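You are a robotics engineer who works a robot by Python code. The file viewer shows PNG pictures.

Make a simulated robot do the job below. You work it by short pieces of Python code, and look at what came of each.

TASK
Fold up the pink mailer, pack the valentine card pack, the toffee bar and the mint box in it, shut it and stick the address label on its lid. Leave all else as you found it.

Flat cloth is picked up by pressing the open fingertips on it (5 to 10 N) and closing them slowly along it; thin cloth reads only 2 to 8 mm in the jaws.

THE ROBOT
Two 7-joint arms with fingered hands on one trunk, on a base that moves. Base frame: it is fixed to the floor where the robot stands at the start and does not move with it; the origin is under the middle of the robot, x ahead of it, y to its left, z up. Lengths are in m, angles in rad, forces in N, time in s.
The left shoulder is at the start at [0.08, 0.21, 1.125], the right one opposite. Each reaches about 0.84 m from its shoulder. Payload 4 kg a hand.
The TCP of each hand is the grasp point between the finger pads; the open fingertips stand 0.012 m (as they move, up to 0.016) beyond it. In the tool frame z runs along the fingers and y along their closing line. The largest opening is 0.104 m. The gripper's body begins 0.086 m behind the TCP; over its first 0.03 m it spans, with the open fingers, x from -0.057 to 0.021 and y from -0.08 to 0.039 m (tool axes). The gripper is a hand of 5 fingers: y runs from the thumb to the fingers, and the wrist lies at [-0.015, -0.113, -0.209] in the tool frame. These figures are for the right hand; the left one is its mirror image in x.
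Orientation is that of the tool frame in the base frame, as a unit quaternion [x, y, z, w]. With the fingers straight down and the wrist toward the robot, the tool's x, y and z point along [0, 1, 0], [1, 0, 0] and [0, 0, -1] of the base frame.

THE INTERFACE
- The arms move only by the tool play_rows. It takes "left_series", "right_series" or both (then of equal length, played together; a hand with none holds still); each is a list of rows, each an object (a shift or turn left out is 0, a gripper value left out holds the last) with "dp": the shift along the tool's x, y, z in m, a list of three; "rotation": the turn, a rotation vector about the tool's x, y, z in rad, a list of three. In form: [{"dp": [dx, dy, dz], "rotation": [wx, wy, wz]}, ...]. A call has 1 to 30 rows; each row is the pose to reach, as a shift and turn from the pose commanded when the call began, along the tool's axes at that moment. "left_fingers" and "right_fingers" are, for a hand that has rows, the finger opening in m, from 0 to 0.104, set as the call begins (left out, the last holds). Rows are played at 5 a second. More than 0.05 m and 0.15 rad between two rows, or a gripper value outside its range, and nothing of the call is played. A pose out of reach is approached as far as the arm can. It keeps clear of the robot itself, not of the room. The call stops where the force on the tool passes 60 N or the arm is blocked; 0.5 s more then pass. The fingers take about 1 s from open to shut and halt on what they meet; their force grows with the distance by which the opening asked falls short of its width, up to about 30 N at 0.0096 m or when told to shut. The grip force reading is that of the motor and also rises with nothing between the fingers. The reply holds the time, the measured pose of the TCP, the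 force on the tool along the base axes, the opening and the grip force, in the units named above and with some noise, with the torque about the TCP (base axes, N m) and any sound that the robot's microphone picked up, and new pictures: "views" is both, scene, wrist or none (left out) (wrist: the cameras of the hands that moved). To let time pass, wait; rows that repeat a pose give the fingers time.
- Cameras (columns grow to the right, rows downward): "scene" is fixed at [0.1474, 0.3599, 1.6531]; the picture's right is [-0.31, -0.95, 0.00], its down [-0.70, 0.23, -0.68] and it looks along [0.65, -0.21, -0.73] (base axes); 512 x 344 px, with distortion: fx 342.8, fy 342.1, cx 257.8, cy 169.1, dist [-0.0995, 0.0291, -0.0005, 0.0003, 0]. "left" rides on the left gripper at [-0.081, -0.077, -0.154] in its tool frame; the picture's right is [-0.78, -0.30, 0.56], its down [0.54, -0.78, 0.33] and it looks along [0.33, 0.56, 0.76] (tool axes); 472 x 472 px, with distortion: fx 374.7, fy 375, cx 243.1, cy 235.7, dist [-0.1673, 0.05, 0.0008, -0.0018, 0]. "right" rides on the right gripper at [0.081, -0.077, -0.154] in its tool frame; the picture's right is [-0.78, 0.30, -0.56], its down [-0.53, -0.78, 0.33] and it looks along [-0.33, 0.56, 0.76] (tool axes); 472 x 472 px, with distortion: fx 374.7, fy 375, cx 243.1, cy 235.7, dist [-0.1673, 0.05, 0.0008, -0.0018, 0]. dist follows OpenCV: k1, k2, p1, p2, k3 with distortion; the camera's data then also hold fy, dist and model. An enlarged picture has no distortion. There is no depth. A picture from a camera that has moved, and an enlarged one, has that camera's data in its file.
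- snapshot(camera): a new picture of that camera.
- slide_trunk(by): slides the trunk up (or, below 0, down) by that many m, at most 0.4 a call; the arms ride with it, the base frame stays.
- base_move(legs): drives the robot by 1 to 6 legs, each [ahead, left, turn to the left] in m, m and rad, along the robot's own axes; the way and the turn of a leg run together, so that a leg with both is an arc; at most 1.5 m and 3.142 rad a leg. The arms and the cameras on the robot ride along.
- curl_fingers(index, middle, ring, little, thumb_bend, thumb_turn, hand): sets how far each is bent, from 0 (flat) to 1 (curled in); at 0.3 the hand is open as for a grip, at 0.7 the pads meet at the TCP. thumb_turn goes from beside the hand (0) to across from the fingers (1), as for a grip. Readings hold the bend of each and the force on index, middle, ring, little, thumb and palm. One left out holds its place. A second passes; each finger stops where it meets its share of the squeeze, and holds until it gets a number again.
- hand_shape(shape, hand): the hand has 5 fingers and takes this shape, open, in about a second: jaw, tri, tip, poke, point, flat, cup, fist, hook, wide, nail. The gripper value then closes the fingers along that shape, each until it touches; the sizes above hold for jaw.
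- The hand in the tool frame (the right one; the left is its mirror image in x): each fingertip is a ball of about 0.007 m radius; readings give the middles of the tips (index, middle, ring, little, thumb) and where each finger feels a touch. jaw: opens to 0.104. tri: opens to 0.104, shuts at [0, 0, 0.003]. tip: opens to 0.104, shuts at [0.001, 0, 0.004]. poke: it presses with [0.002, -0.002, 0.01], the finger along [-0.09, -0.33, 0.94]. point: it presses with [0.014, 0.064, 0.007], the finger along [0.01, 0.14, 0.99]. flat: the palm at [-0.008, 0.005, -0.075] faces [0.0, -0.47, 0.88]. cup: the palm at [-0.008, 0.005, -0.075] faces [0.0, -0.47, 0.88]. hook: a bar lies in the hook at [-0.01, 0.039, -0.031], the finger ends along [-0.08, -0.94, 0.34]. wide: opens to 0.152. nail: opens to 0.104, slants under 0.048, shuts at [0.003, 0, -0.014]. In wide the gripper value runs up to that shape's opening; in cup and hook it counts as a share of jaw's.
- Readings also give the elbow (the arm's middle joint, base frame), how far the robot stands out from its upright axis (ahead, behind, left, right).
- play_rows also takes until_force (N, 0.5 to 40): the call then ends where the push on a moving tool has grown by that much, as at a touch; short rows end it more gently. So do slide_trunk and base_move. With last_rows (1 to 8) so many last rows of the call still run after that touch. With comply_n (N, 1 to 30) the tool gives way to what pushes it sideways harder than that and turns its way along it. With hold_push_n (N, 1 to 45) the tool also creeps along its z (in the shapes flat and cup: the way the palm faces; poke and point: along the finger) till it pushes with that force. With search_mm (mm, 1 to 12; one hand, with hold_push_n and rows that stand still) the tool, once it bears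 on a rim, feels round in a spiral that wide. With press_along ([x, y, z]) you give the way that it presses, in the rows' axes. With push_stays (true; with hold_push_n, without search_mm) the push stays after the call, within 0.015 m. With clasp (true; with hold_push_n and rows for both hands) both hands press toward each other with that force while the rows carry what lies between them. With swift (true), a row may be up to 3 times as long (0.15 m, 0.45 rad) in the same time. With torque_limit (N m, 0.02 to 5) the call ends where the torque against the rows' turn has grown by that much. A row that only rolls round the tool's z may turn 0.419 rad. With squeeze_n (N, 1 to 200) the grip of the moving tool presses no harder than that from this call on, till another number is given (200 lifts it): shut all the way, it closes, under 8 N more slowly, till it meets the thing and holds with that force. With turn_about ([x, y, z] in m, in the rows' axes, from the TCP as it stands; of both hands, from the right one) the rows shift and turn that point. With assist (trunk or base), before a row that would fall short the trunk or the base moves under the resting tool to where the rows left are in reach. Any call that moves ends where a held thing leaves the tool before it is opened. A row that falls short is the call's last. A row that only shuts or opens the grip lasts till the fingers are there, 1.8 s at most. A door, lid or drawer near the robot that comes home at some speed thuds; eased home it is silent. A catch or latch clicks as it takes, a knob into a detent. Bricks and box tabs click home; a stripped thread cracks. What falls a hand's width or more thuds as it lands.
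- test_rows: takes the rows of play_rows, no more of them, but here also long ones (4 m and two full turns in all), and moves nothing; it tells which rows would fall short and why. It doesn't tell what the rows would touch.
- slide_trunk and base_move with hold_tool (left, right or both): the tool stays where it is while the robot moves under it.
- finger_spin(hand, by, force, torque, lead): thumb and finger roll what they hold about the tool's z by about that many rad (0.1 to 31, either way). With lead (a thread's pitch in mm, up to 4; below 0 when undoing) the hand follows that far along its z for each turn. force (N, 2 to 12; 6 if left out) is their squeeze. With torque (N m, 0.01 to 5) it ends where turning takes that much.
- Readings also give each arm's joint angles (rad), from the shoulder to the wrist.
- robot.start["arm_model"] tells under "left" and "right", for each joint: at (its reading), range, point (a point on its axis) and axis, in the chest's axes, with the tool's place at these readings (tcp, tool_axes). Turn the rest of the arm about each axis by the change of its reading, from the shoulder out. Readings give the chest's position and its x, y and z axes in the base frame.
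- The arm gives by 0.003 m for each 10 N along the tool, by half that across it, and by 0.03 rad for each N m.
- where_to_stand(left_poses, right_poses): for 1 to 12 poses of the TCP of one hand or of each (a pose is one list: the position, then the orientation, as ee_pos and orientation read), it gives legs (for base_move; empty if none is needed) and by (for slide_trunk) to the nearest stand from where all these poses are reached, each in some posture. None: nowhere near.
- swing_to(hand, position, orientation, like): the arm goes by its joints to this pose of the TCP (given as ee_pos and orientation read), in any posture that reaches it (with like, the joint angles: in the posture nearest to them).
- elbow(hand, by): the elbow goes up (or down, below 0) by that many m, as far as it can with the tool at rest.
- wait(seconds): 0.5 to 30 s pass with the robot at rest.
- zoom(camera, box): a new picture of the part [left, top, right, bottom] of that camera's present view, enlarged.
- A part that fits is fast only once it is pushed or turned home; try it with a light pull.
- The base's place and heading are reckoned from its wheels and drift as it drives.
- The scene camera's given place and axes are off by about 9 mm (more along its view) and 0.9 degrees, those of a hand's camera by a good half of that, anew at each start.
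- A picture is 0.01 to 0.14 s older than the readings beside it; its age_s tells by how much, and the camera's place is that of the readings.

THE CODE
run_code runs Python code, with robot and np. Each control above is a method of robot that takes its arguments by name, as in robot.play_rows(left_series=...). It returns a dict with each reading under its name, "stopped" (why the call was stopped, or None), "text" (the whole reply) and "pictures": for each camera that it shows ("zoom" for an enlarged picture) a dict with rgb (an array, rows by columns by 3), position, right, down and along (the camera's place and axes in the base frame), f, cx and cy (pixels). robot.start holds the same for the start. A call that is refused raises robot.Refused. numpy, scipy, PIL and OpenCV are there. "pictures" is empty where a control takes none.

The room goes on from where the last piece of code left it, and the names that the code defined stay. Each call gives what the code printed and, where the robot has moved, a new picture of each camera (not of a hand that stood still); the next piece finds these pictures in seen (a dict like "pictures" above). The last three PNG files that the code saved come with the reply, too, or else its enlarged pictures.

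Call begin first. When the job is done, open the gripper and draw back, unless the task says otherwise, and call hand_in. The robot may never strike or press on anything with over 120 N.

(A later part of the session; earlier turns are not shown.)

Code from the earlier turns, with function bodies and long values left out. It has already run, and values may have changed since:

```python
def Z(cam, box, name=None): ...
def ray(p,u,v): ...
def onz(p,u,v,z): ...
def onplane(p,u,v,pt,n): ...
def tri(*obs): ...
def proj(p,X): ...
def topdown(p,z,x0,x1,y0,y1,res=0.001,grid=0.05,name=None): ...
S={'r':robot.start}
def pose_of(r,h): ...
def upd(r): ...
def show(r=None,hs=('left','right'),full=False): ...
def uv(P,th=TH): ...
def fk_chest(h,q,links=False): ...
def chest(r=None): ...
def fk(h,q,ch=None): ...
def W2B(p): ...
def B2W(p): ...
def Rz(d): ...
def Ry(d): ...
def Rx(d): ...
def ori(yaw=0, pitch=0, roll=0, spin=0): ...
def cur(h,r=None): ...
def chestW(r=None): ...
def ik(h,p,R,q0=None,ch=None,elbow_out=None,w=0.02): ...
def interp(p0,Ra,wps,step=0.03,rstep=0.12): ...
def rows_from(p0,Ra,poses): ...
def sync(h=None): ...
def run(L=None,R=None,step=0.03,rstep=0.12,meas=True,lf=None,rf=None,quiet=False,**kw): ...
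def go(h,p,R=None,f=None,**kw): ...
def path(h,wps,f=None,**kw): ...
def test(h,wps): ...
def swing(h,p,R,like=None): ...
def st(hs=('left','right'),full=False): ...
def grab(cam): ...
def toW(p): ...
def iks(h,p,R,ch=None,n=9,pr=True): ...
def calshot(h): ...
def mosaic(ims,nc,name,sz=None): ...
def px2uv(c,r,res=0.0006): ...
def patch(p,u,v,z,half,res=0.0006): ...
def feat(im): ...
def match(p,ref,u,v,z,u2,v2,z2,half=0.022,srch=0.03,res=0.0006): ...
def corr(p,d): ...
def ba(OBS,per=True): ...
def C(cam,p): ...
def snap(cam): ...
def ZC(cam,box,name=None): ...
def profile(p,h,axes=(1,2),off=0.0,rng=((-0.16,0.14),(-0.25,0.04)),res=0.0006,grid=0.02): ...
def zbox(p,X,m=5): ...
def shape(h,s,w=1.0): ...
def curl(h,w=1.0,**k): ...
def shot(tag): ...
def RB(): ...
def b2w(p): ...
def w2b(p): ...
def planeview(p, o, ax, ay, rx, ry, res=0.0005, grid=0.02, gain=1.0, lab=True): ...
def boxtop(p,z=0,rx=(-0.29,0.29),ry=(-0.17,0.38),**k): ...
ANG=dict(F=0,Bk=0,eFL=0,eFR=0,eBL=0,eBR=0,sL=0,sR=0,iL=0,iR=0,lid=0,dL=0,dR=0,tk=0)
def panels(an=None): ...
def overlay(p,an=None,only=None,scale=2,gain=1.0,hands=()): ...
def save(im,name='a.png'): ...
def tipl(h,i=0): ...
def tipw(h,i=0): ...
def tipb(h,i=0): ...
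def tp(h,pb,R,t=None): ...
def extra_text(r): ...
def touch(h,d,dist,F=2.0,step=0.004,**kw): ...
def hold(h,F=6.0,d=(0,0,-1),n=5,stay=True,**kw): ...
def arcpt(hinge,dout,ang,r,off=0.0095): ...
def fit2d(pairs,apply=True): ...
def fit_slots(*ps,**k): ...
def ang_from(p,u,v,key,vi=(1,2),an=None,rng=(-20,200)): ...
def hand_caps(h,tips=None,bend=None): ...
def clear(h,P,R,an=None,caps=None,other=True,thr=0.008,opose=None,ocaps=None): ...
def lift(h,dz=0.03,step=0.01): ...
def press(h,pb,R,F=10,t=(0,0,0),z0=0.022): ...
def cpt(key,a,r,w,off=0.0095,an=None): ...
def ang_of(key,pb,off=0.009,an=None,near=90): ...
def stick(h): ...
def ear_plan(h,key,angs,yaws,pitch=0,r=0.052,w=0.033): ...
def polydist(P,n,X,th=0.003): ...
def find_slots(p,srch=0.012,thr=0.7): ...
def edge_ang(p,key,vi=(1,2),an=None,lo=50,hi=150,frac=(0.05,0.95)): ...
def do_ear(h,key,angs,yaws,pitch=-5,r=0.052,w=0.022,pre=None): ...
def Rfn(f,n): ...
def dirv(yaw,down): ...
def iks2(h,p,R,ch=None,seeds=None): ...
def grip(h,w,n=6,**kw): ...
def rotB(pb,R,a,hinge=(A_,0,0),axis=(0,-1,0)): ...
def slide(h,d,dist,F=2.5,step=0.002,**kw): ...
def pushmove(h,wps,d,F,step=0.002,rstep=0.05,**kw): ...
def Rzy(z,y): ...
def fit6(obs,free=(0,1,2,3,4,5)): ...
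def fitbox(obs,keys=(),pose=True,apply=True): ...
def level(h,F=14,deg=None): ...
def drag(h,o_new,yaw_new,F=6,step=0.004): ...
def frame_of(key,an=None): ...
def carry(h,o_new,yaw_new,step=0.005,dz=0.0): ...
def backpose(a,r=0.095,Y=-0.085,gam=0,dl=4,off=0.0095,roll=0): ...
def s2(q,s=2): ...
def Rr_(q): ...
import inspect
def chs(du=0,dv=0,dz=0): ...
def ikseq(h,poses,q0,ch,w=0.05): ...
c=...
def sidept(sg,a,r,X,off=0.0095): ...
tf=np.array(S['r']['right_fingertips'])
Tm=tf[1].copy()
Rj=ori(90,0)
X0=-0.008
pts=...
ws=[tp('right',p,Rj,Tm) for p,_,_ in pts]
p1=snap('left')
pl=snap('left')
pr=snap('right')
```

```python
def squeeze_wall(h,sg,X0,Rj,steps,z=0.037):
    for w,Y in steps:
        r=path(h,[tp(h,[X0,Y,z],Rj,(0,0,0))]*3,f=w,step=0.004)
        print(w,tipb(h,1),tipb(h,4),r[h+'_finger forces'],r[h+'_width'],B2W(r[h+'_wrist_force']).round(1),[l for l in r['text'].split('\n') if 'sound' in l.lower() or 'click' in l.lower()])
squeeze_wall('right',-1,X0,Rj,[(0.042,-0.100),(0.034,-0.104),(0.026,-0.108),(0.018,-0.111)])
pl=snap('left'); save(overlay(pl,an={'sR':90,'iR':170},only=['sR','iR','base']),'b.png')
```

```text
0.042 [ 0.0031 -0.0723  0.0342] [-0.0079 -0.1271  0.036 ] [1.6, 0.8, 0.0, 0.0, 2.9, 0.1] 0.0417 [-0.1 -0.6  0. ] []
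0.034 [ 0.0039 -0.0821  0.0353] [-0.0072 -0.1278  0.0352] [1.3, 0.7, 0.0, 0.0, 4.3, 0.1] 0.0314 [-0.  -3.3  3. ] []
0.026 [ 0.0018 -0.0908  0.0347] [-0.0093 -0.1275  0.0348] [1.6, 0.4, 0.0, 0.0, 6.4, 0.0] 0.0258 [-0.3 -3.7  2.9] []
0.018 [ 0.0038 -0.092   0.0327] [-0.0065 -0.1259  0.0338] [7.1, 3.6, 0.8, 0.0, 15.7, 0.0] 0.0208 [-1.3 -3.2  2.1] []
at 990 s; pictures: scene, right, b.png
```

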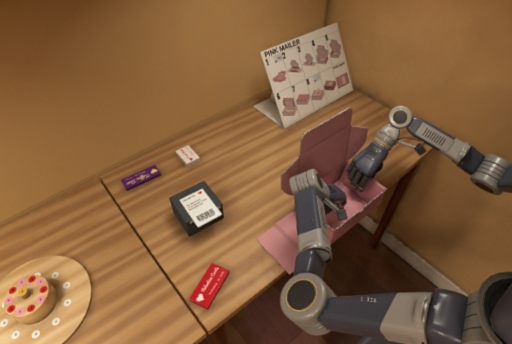

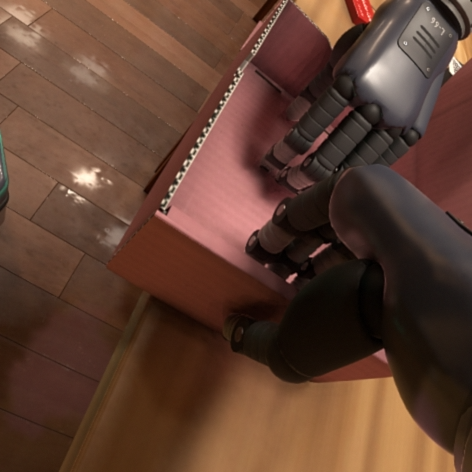

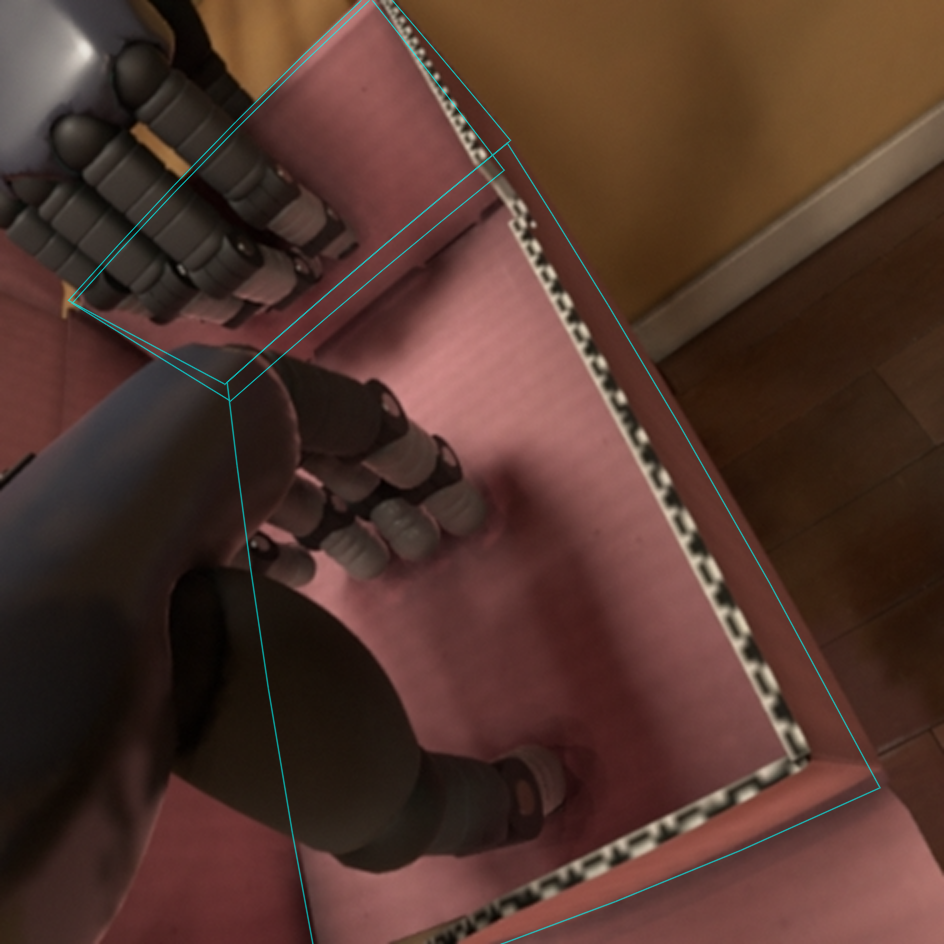

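```python
squeeze_wall('right',-1,X0,Rj,[(0.012,-0.112),(0.0,-0.1135)],z=0.035)
r=grip('right',0.0,n=5); print(r['text'][:1800])
pl=snap('left'); save(overlay(pl,an={'sR':90,'iR':180},only=['sR','iR','base']),'b.png')
```

```text
0.012 [ 0.0031 -0.0944  0.0346] [-0.0084 -0.1273  0.0352] [11.2, 5.6, 1.2, 0.0, 22.1, 0.0] 0.0177 [-1.  -4.6  3.5] []
0.0 [ 0.002  -0.0952  0.0343] [-0.0082 -0.1277  0.0352] [14.6, 8.2, 2.0, 0.1, 26.0, 0.0] 0.0177 [ 0.5 -1.9  5.5] []
t: 993.1
left_ee_pos: [0.6472, -0.0362, 0.8136]
left_orientation: [0.984, 0.179, 0.001, 0.004]
left_wrist_force: [-1.2, 0.3, 14.0]
left_mean force: [-0.04, 0.52, 14.55]
left_still pressing with: 15
left_moment: [0.36, 0.18, 0.01]
left_width: 0.0584
left_grasp_force: 0.0
left_shape: jaw
left_bend: [0.48, 0.47, 0.47, 0.47, 0.48, 1.0]
left_finger forces: [2.2, 0.7, 0.0, 0.0, 11.7, 0.0]
left_fingertips: [[-0.0062, 0.0345, 0.0038], [0.0114, 0.0369, 0.0039], [0.0275, 0.0379, 0.0011], [0.0433, 0.039, -0.0124], [-0.0006, -0.0386, 0.0033]]
left_touch: [[-0.01, 0.0366, 0.0121], [0.0076, 0.0359, 0.0118], -, -, [-0.0041, -0.0432, 0.0104]]
left_joint angles: [0.391, 1.063, -1.375, 1.101, 1.58, -1.112, -1.028]
left_elbow: [0.3416, 0.1923, 1.0369]
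right_ee_pos: [0.7061, -0.186, 0.8386]
right_orientation: [-0.178, 0.984, -0.001, 0.004]
right_wrist_force: [2.2, -2.2, 6.0]
right_mean force: [1.42, -1.6, 6.22]
right_moment: [0.13, 0.05, -0.05]
right_width: 0.0176
right_grasp_force: 30.2
right_shape: jaw
right_bend: [0.64, 0.63, 0.64, 0.66, 0.63, 1.0]
right_finger forces: [14.2, 7.8, 2.0, 0.1, 25.6, 0.1]
right_fingertips: [[0.0065, 0.0163, 0.0039], [-0.0094, 0.017, 0.0029], [-0.0268, 0.0157, -0.0012], [-0.0434, 0.015, -0.012], [0.0007, -0.0155, 0.002]]
right_touch: [[0.0061, 0.0117, 0.0053], [-0.0109, 0.0119, 0.0053], [-0.0263, 0.0105, 0.0013], -, [0.0002, -0.0105, 0.0023]]
right_joint angles: [0.578, 0.885, -0.922, 1.141, 1.293, -1.555, -1.29]
right_elbow: [0.5196, -0.4609, 0.9855]
right joints allow a turn about the tool's z of: [2.793, -1.745]
trunk travel left (down, up): [-0.558, 0.282]
robot x, y, heading: [0.1547, -0.2227, 0.352]
stands out: [0.589, 0.27, 0.402, 0.418]
chest position: [0.1586, -0.2236, 1.1834]
chest axes: [[0.9401, 0.3408, -0.001], [-0.3408, 0.9401, 0.0005], [0.0011
at 993 s; pictures: scene, right, b.png
```

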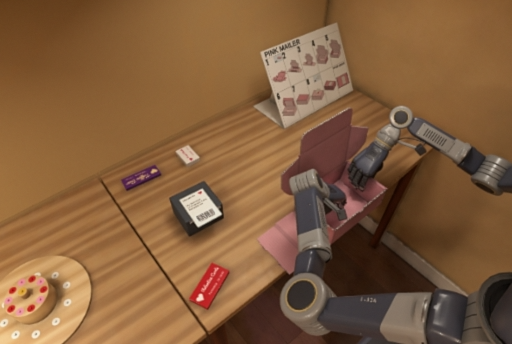

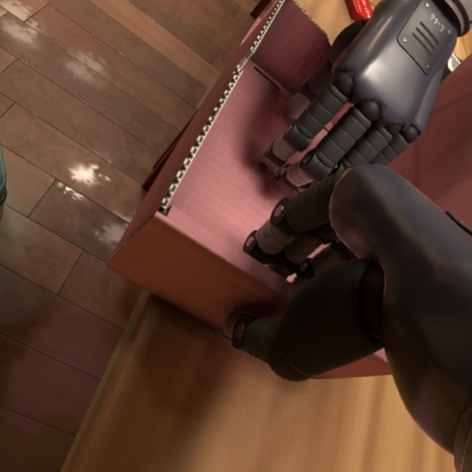

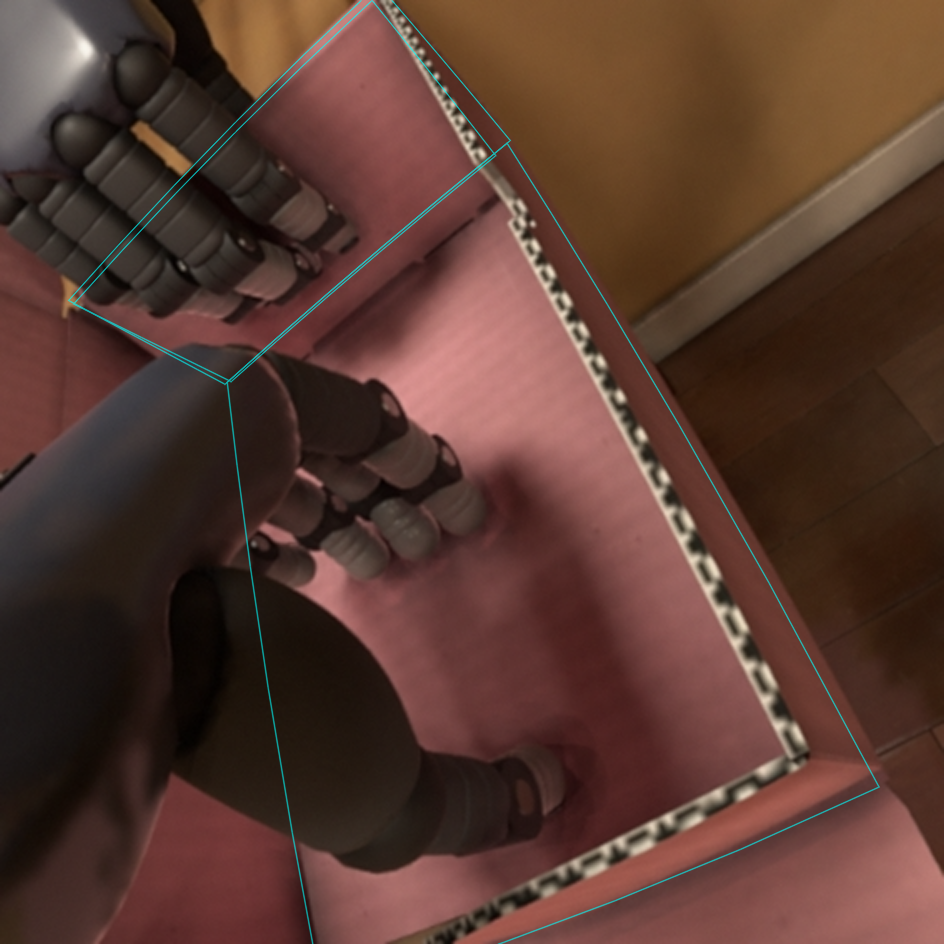

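```python
z1=ZC('left',[150,60,290,200],'a.png')
z2=ZC('right',[120,160,230,270],'b.png')
z3=ZC('left',[0,100,110,210],'c.png')
```

```text
at 993 s; pictures: a.png, b.png, c.png
```

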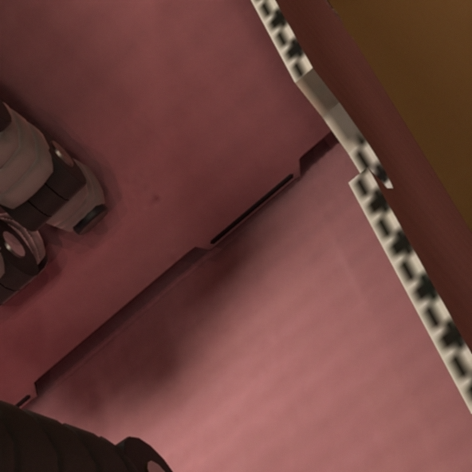

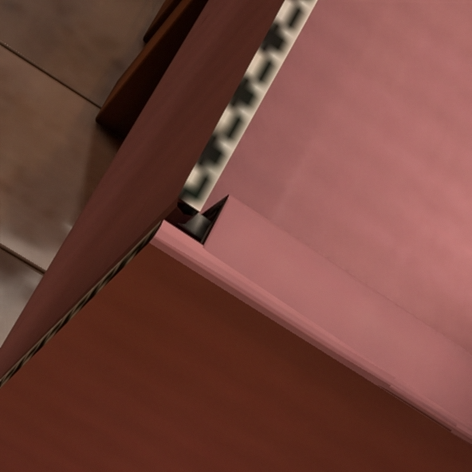

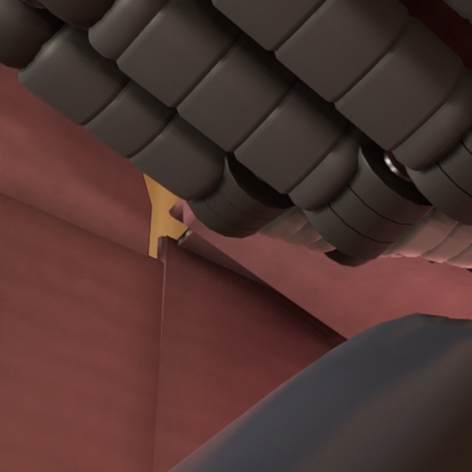

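```python
print(type(z1), z1.keys() if hasattr(z1,'keys') else None)
def rayb(p,uv):
    W=onz(p,uv,0.8); W=np.array(W).reshape(-1)[:3]; c=w2b(p['position']); d=w2b(W)-c; return c,d/np.linalg.norm(d)
for nm,uv in dict(edgeA=(37,382),edgeB=(196,247),edgeC=(302,158),edgeD=(330,134),tabA=(210,243),tabB=(294,173),tabAlow=(214,250),tabBlow=(300,178),edgeBlow=(150,302),tab2=(35,388)).items():
    c,d=rayb(z1,uv)
    out=[]
    for z in (0.0015,0.004,0.007,0.01):
        t=(z-c[2])/d[2]; q=c+t*d; out.append('z%.4f X%.4f Y%.4f r%.4f'%(z,q[0],q[1],np.hypot(q[1]+0.111,z-0.074)))
    print(nm,out)
print(c)
```

```text
<class 'dict'> dict_keys(['position', 'right', 'down', 'along', 'f', 'cx', 'cy', 'age_s', 'rgb'])
Traceback (most recent call last):
  File "code115", line 5, in <module>
    c,d=rayb(z1,uv)
        ~~~~^^^^^^^
  File "code115", line 3, in rayb
    W=onz(p,uv,0.8); W=np.array(W).reshape(-1)[:3]; c=w2b(p['position']); d=w2b(W)-c; return c,d/np.linalg.norm(d)
TypeError: onz() missing 1 required positional argument: 'z'
at 993 s; pictures: none, as the robot has not moved
```

```python
def rayb(p,uv):
    W=np.array(onz(p,uv[0],uv[1],0.8)).reshape(-1)[:3]; c=w2b(p['position']); d=w2b(W)-c; return c,d/np.linalg.norm(d)
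for nm,uv in dict(edgeA=(37,382),edgeB=(196,247),edgeC=(302,158),edgeD=(330,134),tabA=(210,243),tabB=(294,173),tabAlow=(214,250),tabBlow=(300,178),edgeBlow=(150,302),tab2=(35,388)).items():
    c,d=rayb(z1,uv)
    out=[]
    for z in (0.0015,0.004,0.007,0.01):
        t=(z-c[2])/d[2]; q=c+t*d; out.append('z%.4f X%.4f Y%.4f r%.4f'%(z,q[0],q[1],np.hypot(q[1]+0.111,z-0.074)))
    print(nm,out)
print(c)
z4=ZC('left',[195,90,260,155],'a.png')
save(np.clip(z4['rgb'].astype(float)*2.0,0,255).astype(np.uint8),'a.png')
```

```text
edgeA ['z0.0015 X0.0252 Y-0.0936 r0.0746', 'z0.0040 X0.0234 Y-0.0902 r0.0730', 'z0.0070 X0.0212 Y-0.0862 r0.0714', 'z0.0100 X0.0190 Y-0.0822 r0.0702']
edgeB ['z0.0015 X-0.0258 Y-0.0940 r0.0745', 'z0.0040 X-0.0268 Y-0.0906 r0.0729', 'z0.0070 X-0.0281 Y-0.0866 r0.0713', 'z0.0100 X-0.0293 Y-0.0826 r0.0700']
edgeC ['z0.0015 X-0.0565 Y-0.0940 r0.0745', 'z0.0040 X-0.0570 Y-0.0906 r0.0729', 'z0.0070 X-0.0577 Y-0.0866 r0.0713', 'z0.0100 X-0.0584 Y-0.0826 r0.0700']
edgeD ['z0.0015 X-0.0642 Y-0.0941 r0.0744', 'z0.0040 X-0.0647 Y-0.0907 r0.0729', 'z0.0070 X-0.0652 Y-0.0867 r0.0713', 'z0.0100 X-0.0658 Y-0.0827 r0.0700']
tabA ['z0.0015 X-0.0293 Y-0.0919 r0.0750', 'z0.0040 X-0.0303 Y-0.0885 r0.0735', 'z0.0070 X-0.0314 Y-0.0846 r0.0720', 'z0.0100 X-0.0326 Y-0.0806 r0.0709']
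tabB ['z0.0015 X-0.0534 Y-0.0918 r0.0750', 'z0.0040 X-0.0540 Y-0.0884 r0.0735', 'z0.0070 X-0.0548 Y-0.0845 r0.0721', 'z0.0100 X-0.0555 Y-0.0805 r0.0709']
tabAlow ['z0.0015 X-0.0295 Y-0.0890 r0.0758', 'z0.0040 X-0.0305 Y-0.0858 r0.0744', 'z0.0070 X-0.0317 Y-0.0818 r0.0731', 'z0.0100 X-0.0329 Y-0.0779 r0.0721']
tabBlow ['z0.0015 X-0.0541 Y-0.0891 r0.0757', 'z0.0040 X-0.0547 Y-0.0858 r0.0744', 'z0.0070 X-0.0555 Y-0.0819 r0.0730', 'z0.0100 X-0.0562 Y-0.0780 r0.0720']
edgeBlow ['z0.0015 X-0.0103 Y-0.0894 r0.0756', 'z0.0040 X-0.0116 Y-0.0861 r0.0743', 'z0.0070 X-0.0132 Y-0.0822 r0.0729', 'z0.0100 X-0.0147 Y-0.0783 r0.0719']
tab2 ['z0.0015 X0.0262 Y-0.0923 r0.0749', 'z0.0040 X0.0243 Y-0.0890 r0.0734', 'z0.0070 X0.0221 Y-0.0850 r0.0719', 'z0.0100 X0.0199 Y-0.0810 r0.0707']
[-0.0938  0.1234  0.1637]
at 993 s; pictures: a.png
```

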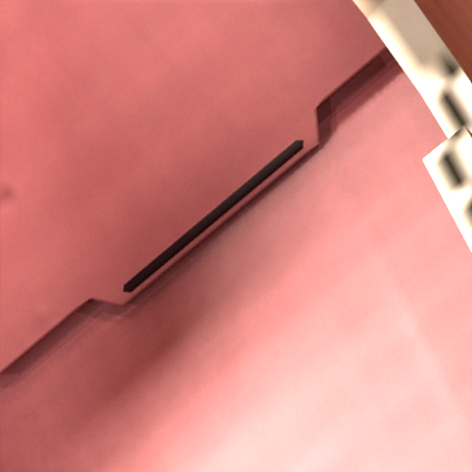

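```python
def snd(r): return [l for l in r['text'].split('\n') if 'sound' in l.lower() or 'click' in l.lower() or 'heard' in l.lower()]
def rep(h,tag=''):
    r=S['r']; print(tag,tipb(h,1),tipb(h,4),r[h+'_finger forces'],r[h+'_width'],B2W(r[h+'_wrist_force']).round(1),snd(r))
tt=np.array(S['r']['right_fingertips'][4]); pt=tipb('right',4)+[0,0,0.001]
for pit in (4,8,12):
    path('right',[tp('right',pt,ori(90,pit),tt)]*3,step=0.004,rstep=0.04); rep('right',pit)
st('left')
z4=ZC('left',[150,60,290,200],'a.png')
```

```text
4 [ 0.002  -0.0988  0.0332] [-0.0095 -0.1256  0.0333] [11.1, 5.9, 2.1, 0.1, 24.3, 0.0] 0.0167 [ 1.  -4.8  2.3] []
8 [ 0.003  -0.1034  0.0363] [-0.0075 -0.1225  0.0344] [10.1, 4.7, 1.4, 1.8, 25.0, 0.0] 0.011 [-0.5 -7.4  0.1] []
12 [ 0.0033 -0.1013  0.0394] [-0.0069 -0.1204  0.0364] [10.0, 4.3, 1.3, 3.2, 26.1, 0.0] 0.0102 [-0.1 -7.8 -2.9] []
left p [ 0.5964 -0.2549  0.8155] z [ 0.   -0.02 -1.  ] y [ 0.01 -1.    0.02] F [-0.5  4.7 15.9] w 0.0592 ff [9.4, 1.8, 0.0, 0.1, 4.6, 0.0]
at 996 s; pictures: scene, right, a.png
```

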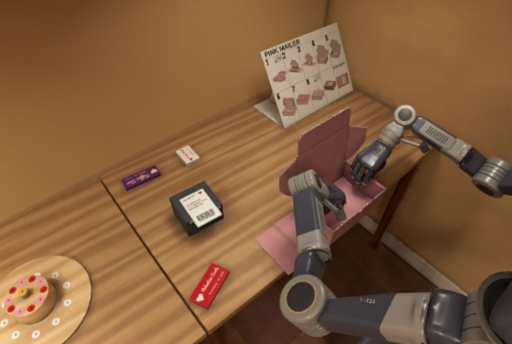

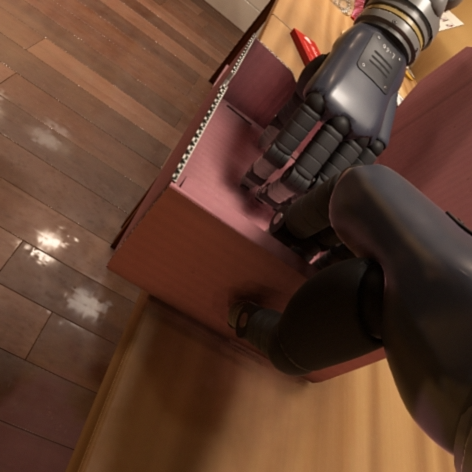

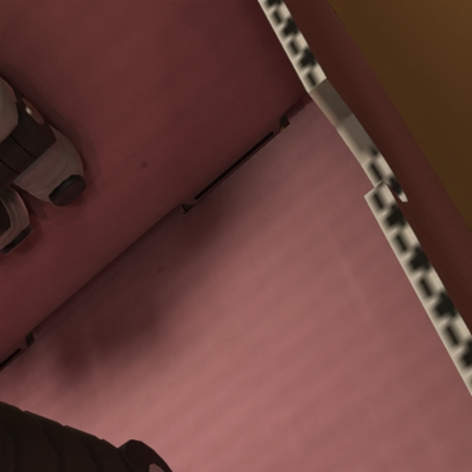

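```python
pt=tipb('right',4)
for dY,pit in ((-0.002,12),(-0.004,10),(-0.006,8)):
    path('right',[tp('right',pt+[0,dY,-0.001],ori(90,pit),np.array(S['r']['right_fingertips'][4]))]*3,step=0.004,rstep=0.04); rep('right',dY)
st('left')
z4=ZC('left',[150,60,290,200],'a.png')
pl=snap('left'); save(overlay(pl,an={'sR':90,'iR':180},only=['sR','iR','base']),'b.png')
```

```text
-0.002 [ 0.0037 -0.1019  0.0375] [-0.007  -0.1208  0.0359] [10.4, 4.8, 1.8, 3.8, 25.3, 0.1] 0.0104 [-0.5 -4.4 -1.5] []
-0.004 [ 0.004  -0.102   0.0381] [-0.0074 -0.1214  0.037 ] [11.2, 5.6, 2.1, 4.3, 23.5, 0.0] 0.0099 [-1.6 -0.5 -2.8] []
-0.006 [ 0.0036 -0.1058  0.0364] [-0.008  -0.1249  0.0352] [15.2, 7.3, 1.7, 4.6, 24.9, 0.0] 0.0077 [-1.3  3.1  0. ] []
left p [ 0.5968 -0.254   0.8145] z [ 0.   -0.01 -1.  ] y [ 0.01 -1.    0.01] F [ 0.6  0.3 15. ] w 0.0591 ff [3.0, 1.4, 0.0, 0.0, 9.5, 0.1]
at 999 s; pictures: scene, right, a.png, b.png
```

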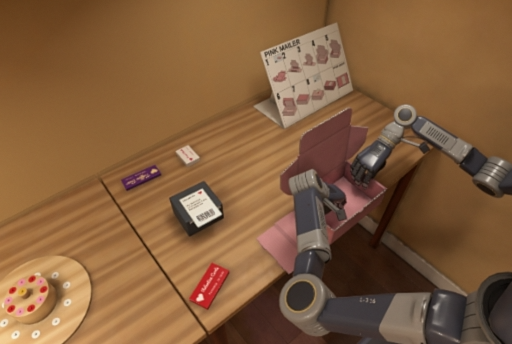

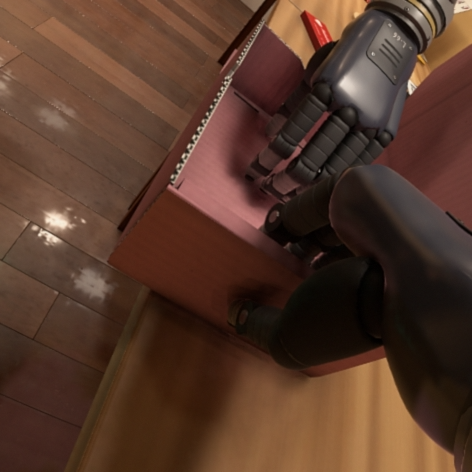

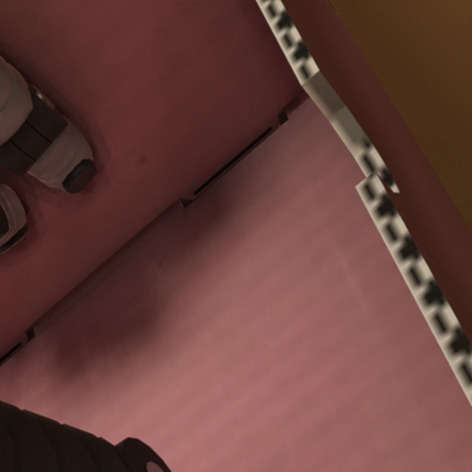

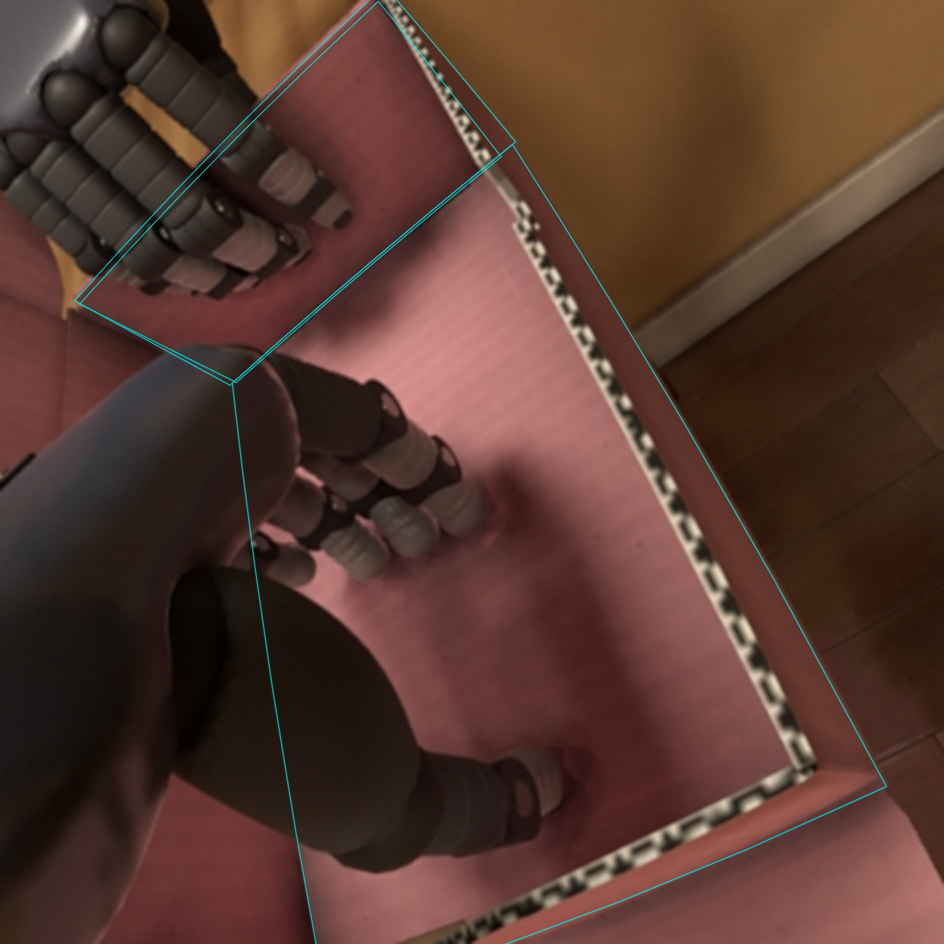

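```python
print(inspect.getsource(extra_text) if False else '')
print([k for k in S['r'].keys()])
z4=ZC('left',[190,80,255,145],'a.png')
save(np.clip(z4['rgb'].astype(float)*2.2,0,255).astype(np.uint8),'a.png')
z5=ZC('right',[130,150,220,240],'b.png')
print(S['r']['text'][-600:])
```

```text
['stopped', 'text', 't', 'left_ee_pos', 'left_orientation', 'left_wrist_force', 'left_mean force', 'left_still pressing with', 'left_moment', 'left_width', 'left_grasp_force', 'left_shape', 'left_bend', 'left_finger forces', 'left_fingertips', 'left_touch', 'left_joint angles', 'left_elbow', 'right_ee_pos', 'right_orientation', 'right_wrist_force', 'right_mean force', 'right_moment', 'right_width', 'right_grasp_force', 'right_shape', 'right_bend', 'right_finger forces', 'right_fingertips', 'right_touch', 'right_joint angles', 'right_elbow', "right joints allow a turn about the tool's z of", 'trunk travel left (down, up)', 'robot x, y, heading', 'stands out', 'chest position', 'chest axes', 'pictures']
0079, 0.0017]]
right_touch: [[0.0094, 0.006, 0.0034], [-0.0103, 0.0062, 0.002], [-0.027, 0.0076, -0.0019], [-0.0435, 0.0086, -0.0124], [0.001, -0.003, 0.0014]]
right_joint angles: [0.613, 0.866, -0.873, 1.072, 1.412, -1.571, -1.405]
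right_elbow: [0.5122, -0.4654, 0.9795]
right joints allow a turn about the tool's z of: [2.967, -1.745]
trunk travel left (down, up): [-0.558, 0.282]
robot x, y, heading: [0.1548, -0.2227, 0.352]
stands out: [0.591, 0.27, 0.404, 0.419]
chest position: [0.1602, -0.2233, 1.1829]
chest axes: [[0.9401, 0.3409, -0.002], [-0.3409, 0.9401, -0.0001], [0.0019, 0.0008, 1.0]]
at 999 s; pictures: a.png, b.png
```

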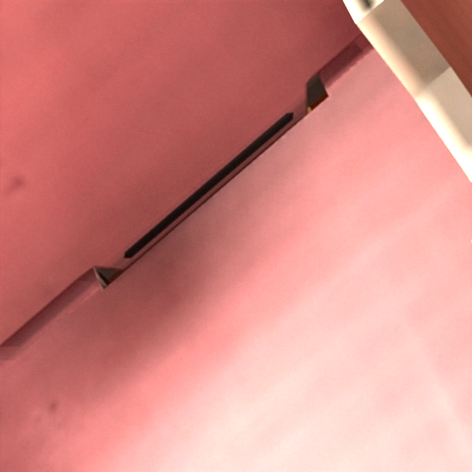

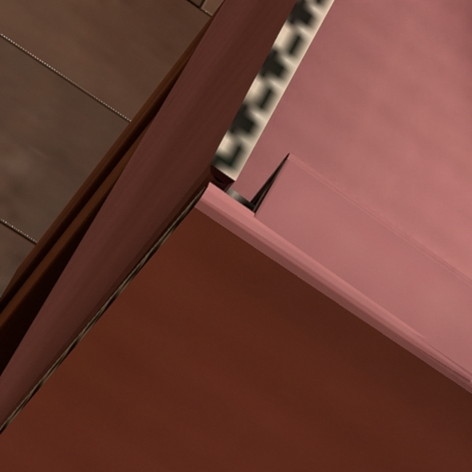

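```python
pt=tipb('right',4); tt=np.array(S['r']['right_fingertips'][4])
for pit,dz in ((4,0),(0,-0.001),(-4,-0.002),(-7,-0.002)):
    r=path('right',[tp('right',pt+[0,-0.001,dz],ori(90,pit),tt)]*3,step=0.004,rstep=0.04); rep('right',pit)
st('left')
z4=ZC('left',[190,80,255,145],'a.png')
save(np.clip(z4['rgb'].astype(float)*2.2,0,255).astype(np.uint8),'a.png')
```

```text
4 [ 0.0033 -0.1068  0.0377] [-0.0084 -0.1259  0.038 ] [18.1, 7.5, 1.5, 2.5, 24.6, 0.0] 0.007 [-1.1  4.2  0.1] []
0 [ 0.0049 -0.1065  0.0328] [-0.0057 -0.1253  0.0342] [16.6, 7.8, 1.3, 2.0, 25.6, 0.0] 0.0064 [-0.3  1.9  1.8] []
-4 [ 0.0024 -0.1082  0.0336] [-0.0072 -0.1269  0.0358] [16.6, 10.2, 1.9, 1.2, 23.5, 0.0] 0.007 [1.1 5.8 2.3] []
-7 [ 0.0025 -0.1079  0.0326] [-0.0073 -0.1264  0.0361] [17.4, 10.6, 1.5, 1.5, 25.5, 0.1] 0.007 [-2.5  4.8  7.2] []
left p [ 0.5971 -0.2567  0.8134] z [ 0.   -0.01 -1.  ] y [ 0.01 -1.    0.01] F [ 2.8 -2.4 15.6] w 0.0599 ff [0.1, 0.1, 0.0, 0.0, 15.5, 0.0]
at 1003 s; pictures: scene, right, a.png
```

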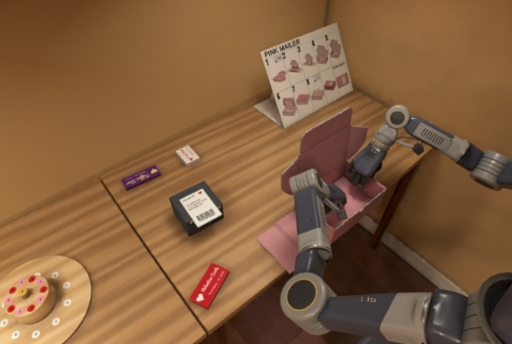

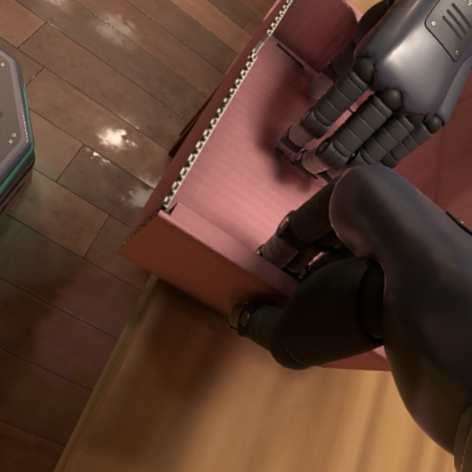

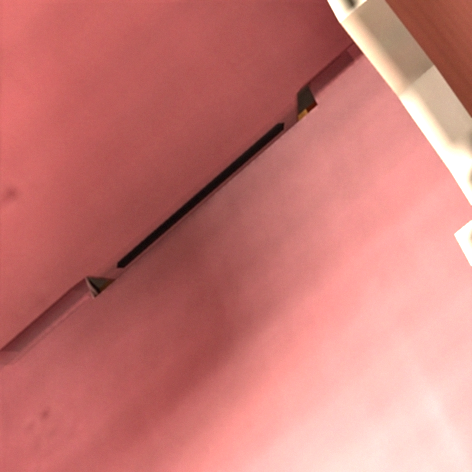

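```python
P,R=cur('right'); pc=w2b(P)
r=path('right',[tp('right',pc+[0,0.002,0.001],ori(90,-3),(0,0,0))]*3,step=0.004,rstep=0.04); rep('right')
r=grip('right',0.012,n=4); rep('right')
r=grip('right',0.02,n=4); rep('right')
r=grip('right',0.035,n=4); rep('right')
st('left')
z4=ZC('left',[190,80,255,145],'a.png')
save(np.clip(z4['rgb'].astype(float)*2.2,0,255).astype(np.uint8),'a.png')
pl=snap('left'); save(overlay(pl,an={'sR':90,'iR':180},only=['sR','iR','base','Bk']),'b.png')
```

```text
[ 0.0029 -0.1079  0.0332] [-0.0068 -0.1266  0.0354] [14.2, 9.4, 2.4, 3.3, 25.6, 0.1] 0.007 [-0.8  3.9  7.3] []
 [ 0.0018 -0.1075  0.0315] [-0.0076 -0.1299  0.0341] [2.6, 0.0, 0.0, 0.0, 0.7, 0.0] 0.0124 [-0.2  2.1 -0.2] ['heard: click, click']
 [ 0.0023 -0.1015  0.0307] [-0.009  -0.1363  0.0336] [0.0, 0.0, 0.0, 0.0, 0.1, 0.1] 0.0201 [-0.1 -0.1 -1. ] ['heard: click, click']
 [ 0.0021 -0.0934  0.0302] [-0.008  -0.143   0.0336] [0.0, 0.1, 0.0, 0.0, 0.1, 0.1] 0.0341 [ 0.1 -0.1 -0.5] []
left p [ 0.5975 -0.2567  0.8135] z [ 0.   -0.01 -1.  ] y [ 0.01 -1.    0.01] F [ 2.1 -1.3 14.9] w 0.0601 ff [0.1, 0.1, 0.1, 0.1, 14.5, 0.0]
at 1010 s; pictures: scene, right, a.png, b.png
```

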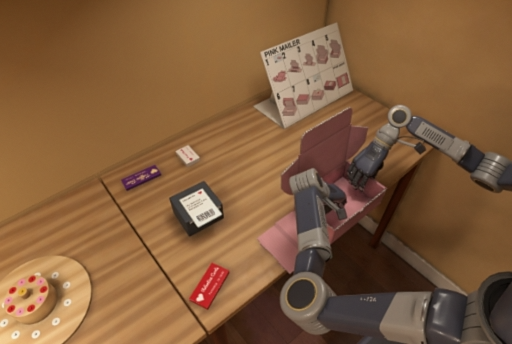

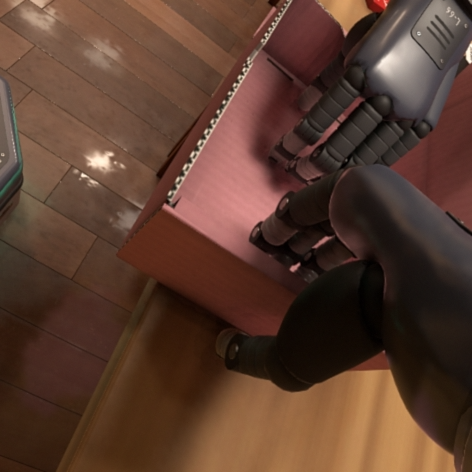

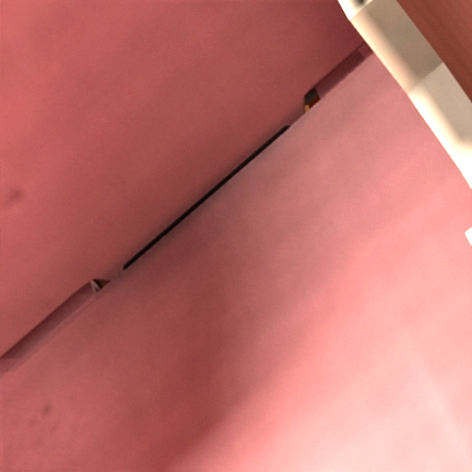

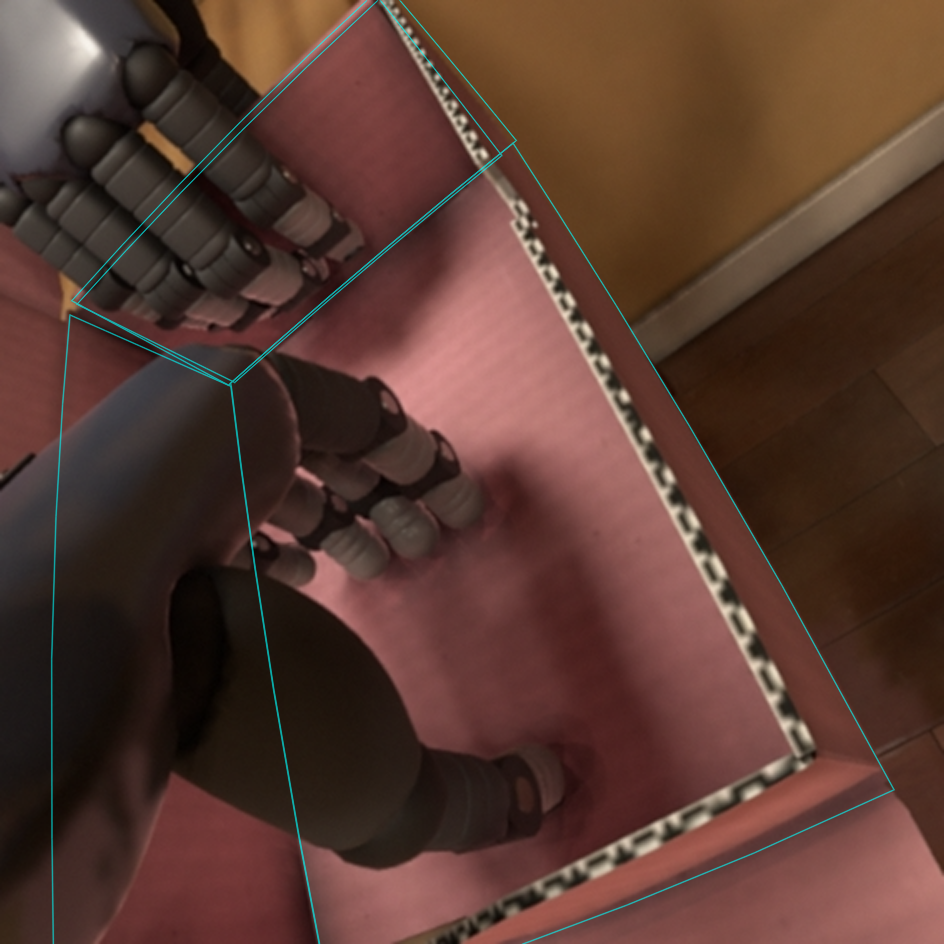

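```python
ANG.update(sR=90,iR=180)
go('right',*tp('right',[-0.008,-0.116,0.105],ori(90,0),(0,0,0)),step=0.01)
grip('right',0.03,n=4)
tm=np.array(S['r']['right_fingertips'][1]); print(tm)
go('right',*tp('right',[0.005,-0.1125,0.098],ori(90,-8),tm),step=0.01)
r=touch('right',[0,0,-1],0.02,F=3,quiet=True); rep('right')
r=hold('right',10,n=6,stay=False); rep('right')
z4=ZC('left',[190,80,255,145],'a.png')
save(np.clip(z4['rgb'].astype(float)*2.2,0,255).astype(np.uint8),'a.png')
r=lift('right',0.03); rep('right')
z4=ZC('left',[190,80,255,145],'b.png')
save(np.clip(z4['rgb'].astype(float)*2.2,0,255).astype(np.uint8),'b.png')
```

```text
[-0.0111  0.0232  0.0045]
 [ 0.0061 -0.1145  0.0834] [-0.0055 -0.1593  0.0903] [1.5, 0.0, 0.0, 0.0, 0.1, 0.1] 0.0287 [0.7 0.4 1. ] []
None 
 [ 0.0053 -0.1145  0.0825] [-0.0063 -0.1595  0.0891] [9.1, 0.0, 0.1, 0.0, 0.0, 0.0] 0.0299 [0.3 0.1 8.9] []
 [ 0.0068 -0.1138  0.1082] [-0.0046 -0.1587  0.1151] [0.0, 0.0, 0.0, 0.0, 0.0, 0.0] 0.0294 [-0.8 -0.5 -0.6] []
at 1019 s; pictures: scene, right, a.png, b.png
```

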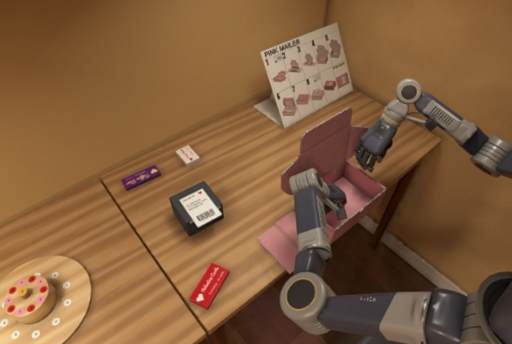

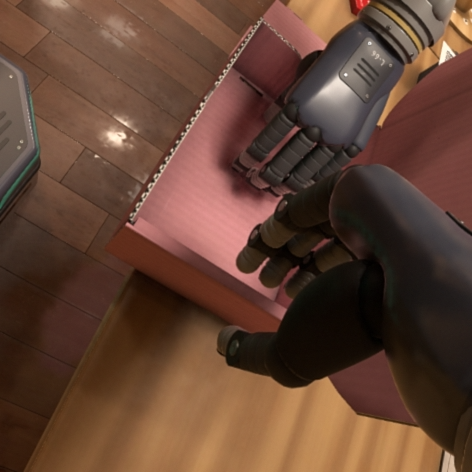

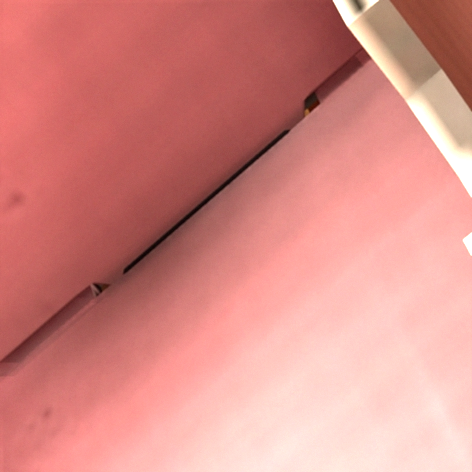

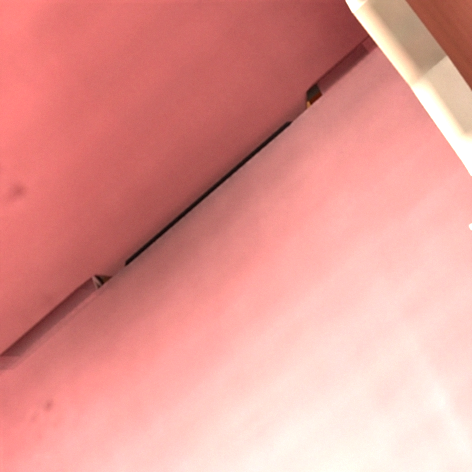

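```python
lift('left',0.11,step=0.015)
run(L=[([0.595,-0.15,0.975],ori(-70,0))],R=[([0.595,-0.46,0.975],ori(70,0))],rf=0.06)
stick('left')
st(full=True)
pl=snap('left'); pr=snap('right')
save(overlay(pl),'a.png'); save(overlay(pr),'b.png')
```

```text
left p [ 0.5949 -0.1518  0.9749] z [ 0. -0. -1.] y [ 0.34 -0.94  0.  ] F [ 0.2 -0.2 -0.7] w 0.0531 ff [0.0, 0.1, 0.1, 0.0, 0.0, 0.1]
   j [0.735, 1.299, -1.25, 1.489, 1.597, -1.297, -0.559] elbow [0.3532 0.1525 1.0972] bend [0.0, 1.0, 1.0, 1.0, 0.98, 0.88]
right p [ 0.5957 -0.4615  0.9745] z [-0.  0. -1.] y [0.34 0.94 0.  ] F [ 0.4  0.3 -0.1] w 0.0615 ff [0.0, 0.0, 0.1, 0.0, 0.1, 0.1]
   j [0.703, 1.021, -0.763, 1.426, 1.306, -1.714, -0.792] elbow [ 0.3316 -0.6476  1.0125] bend [0.47, 0.47, 0.47, 0.47, 0.46, 1.0]
at 1029 s; pictures: scene, right, left, a.png, b.png
```

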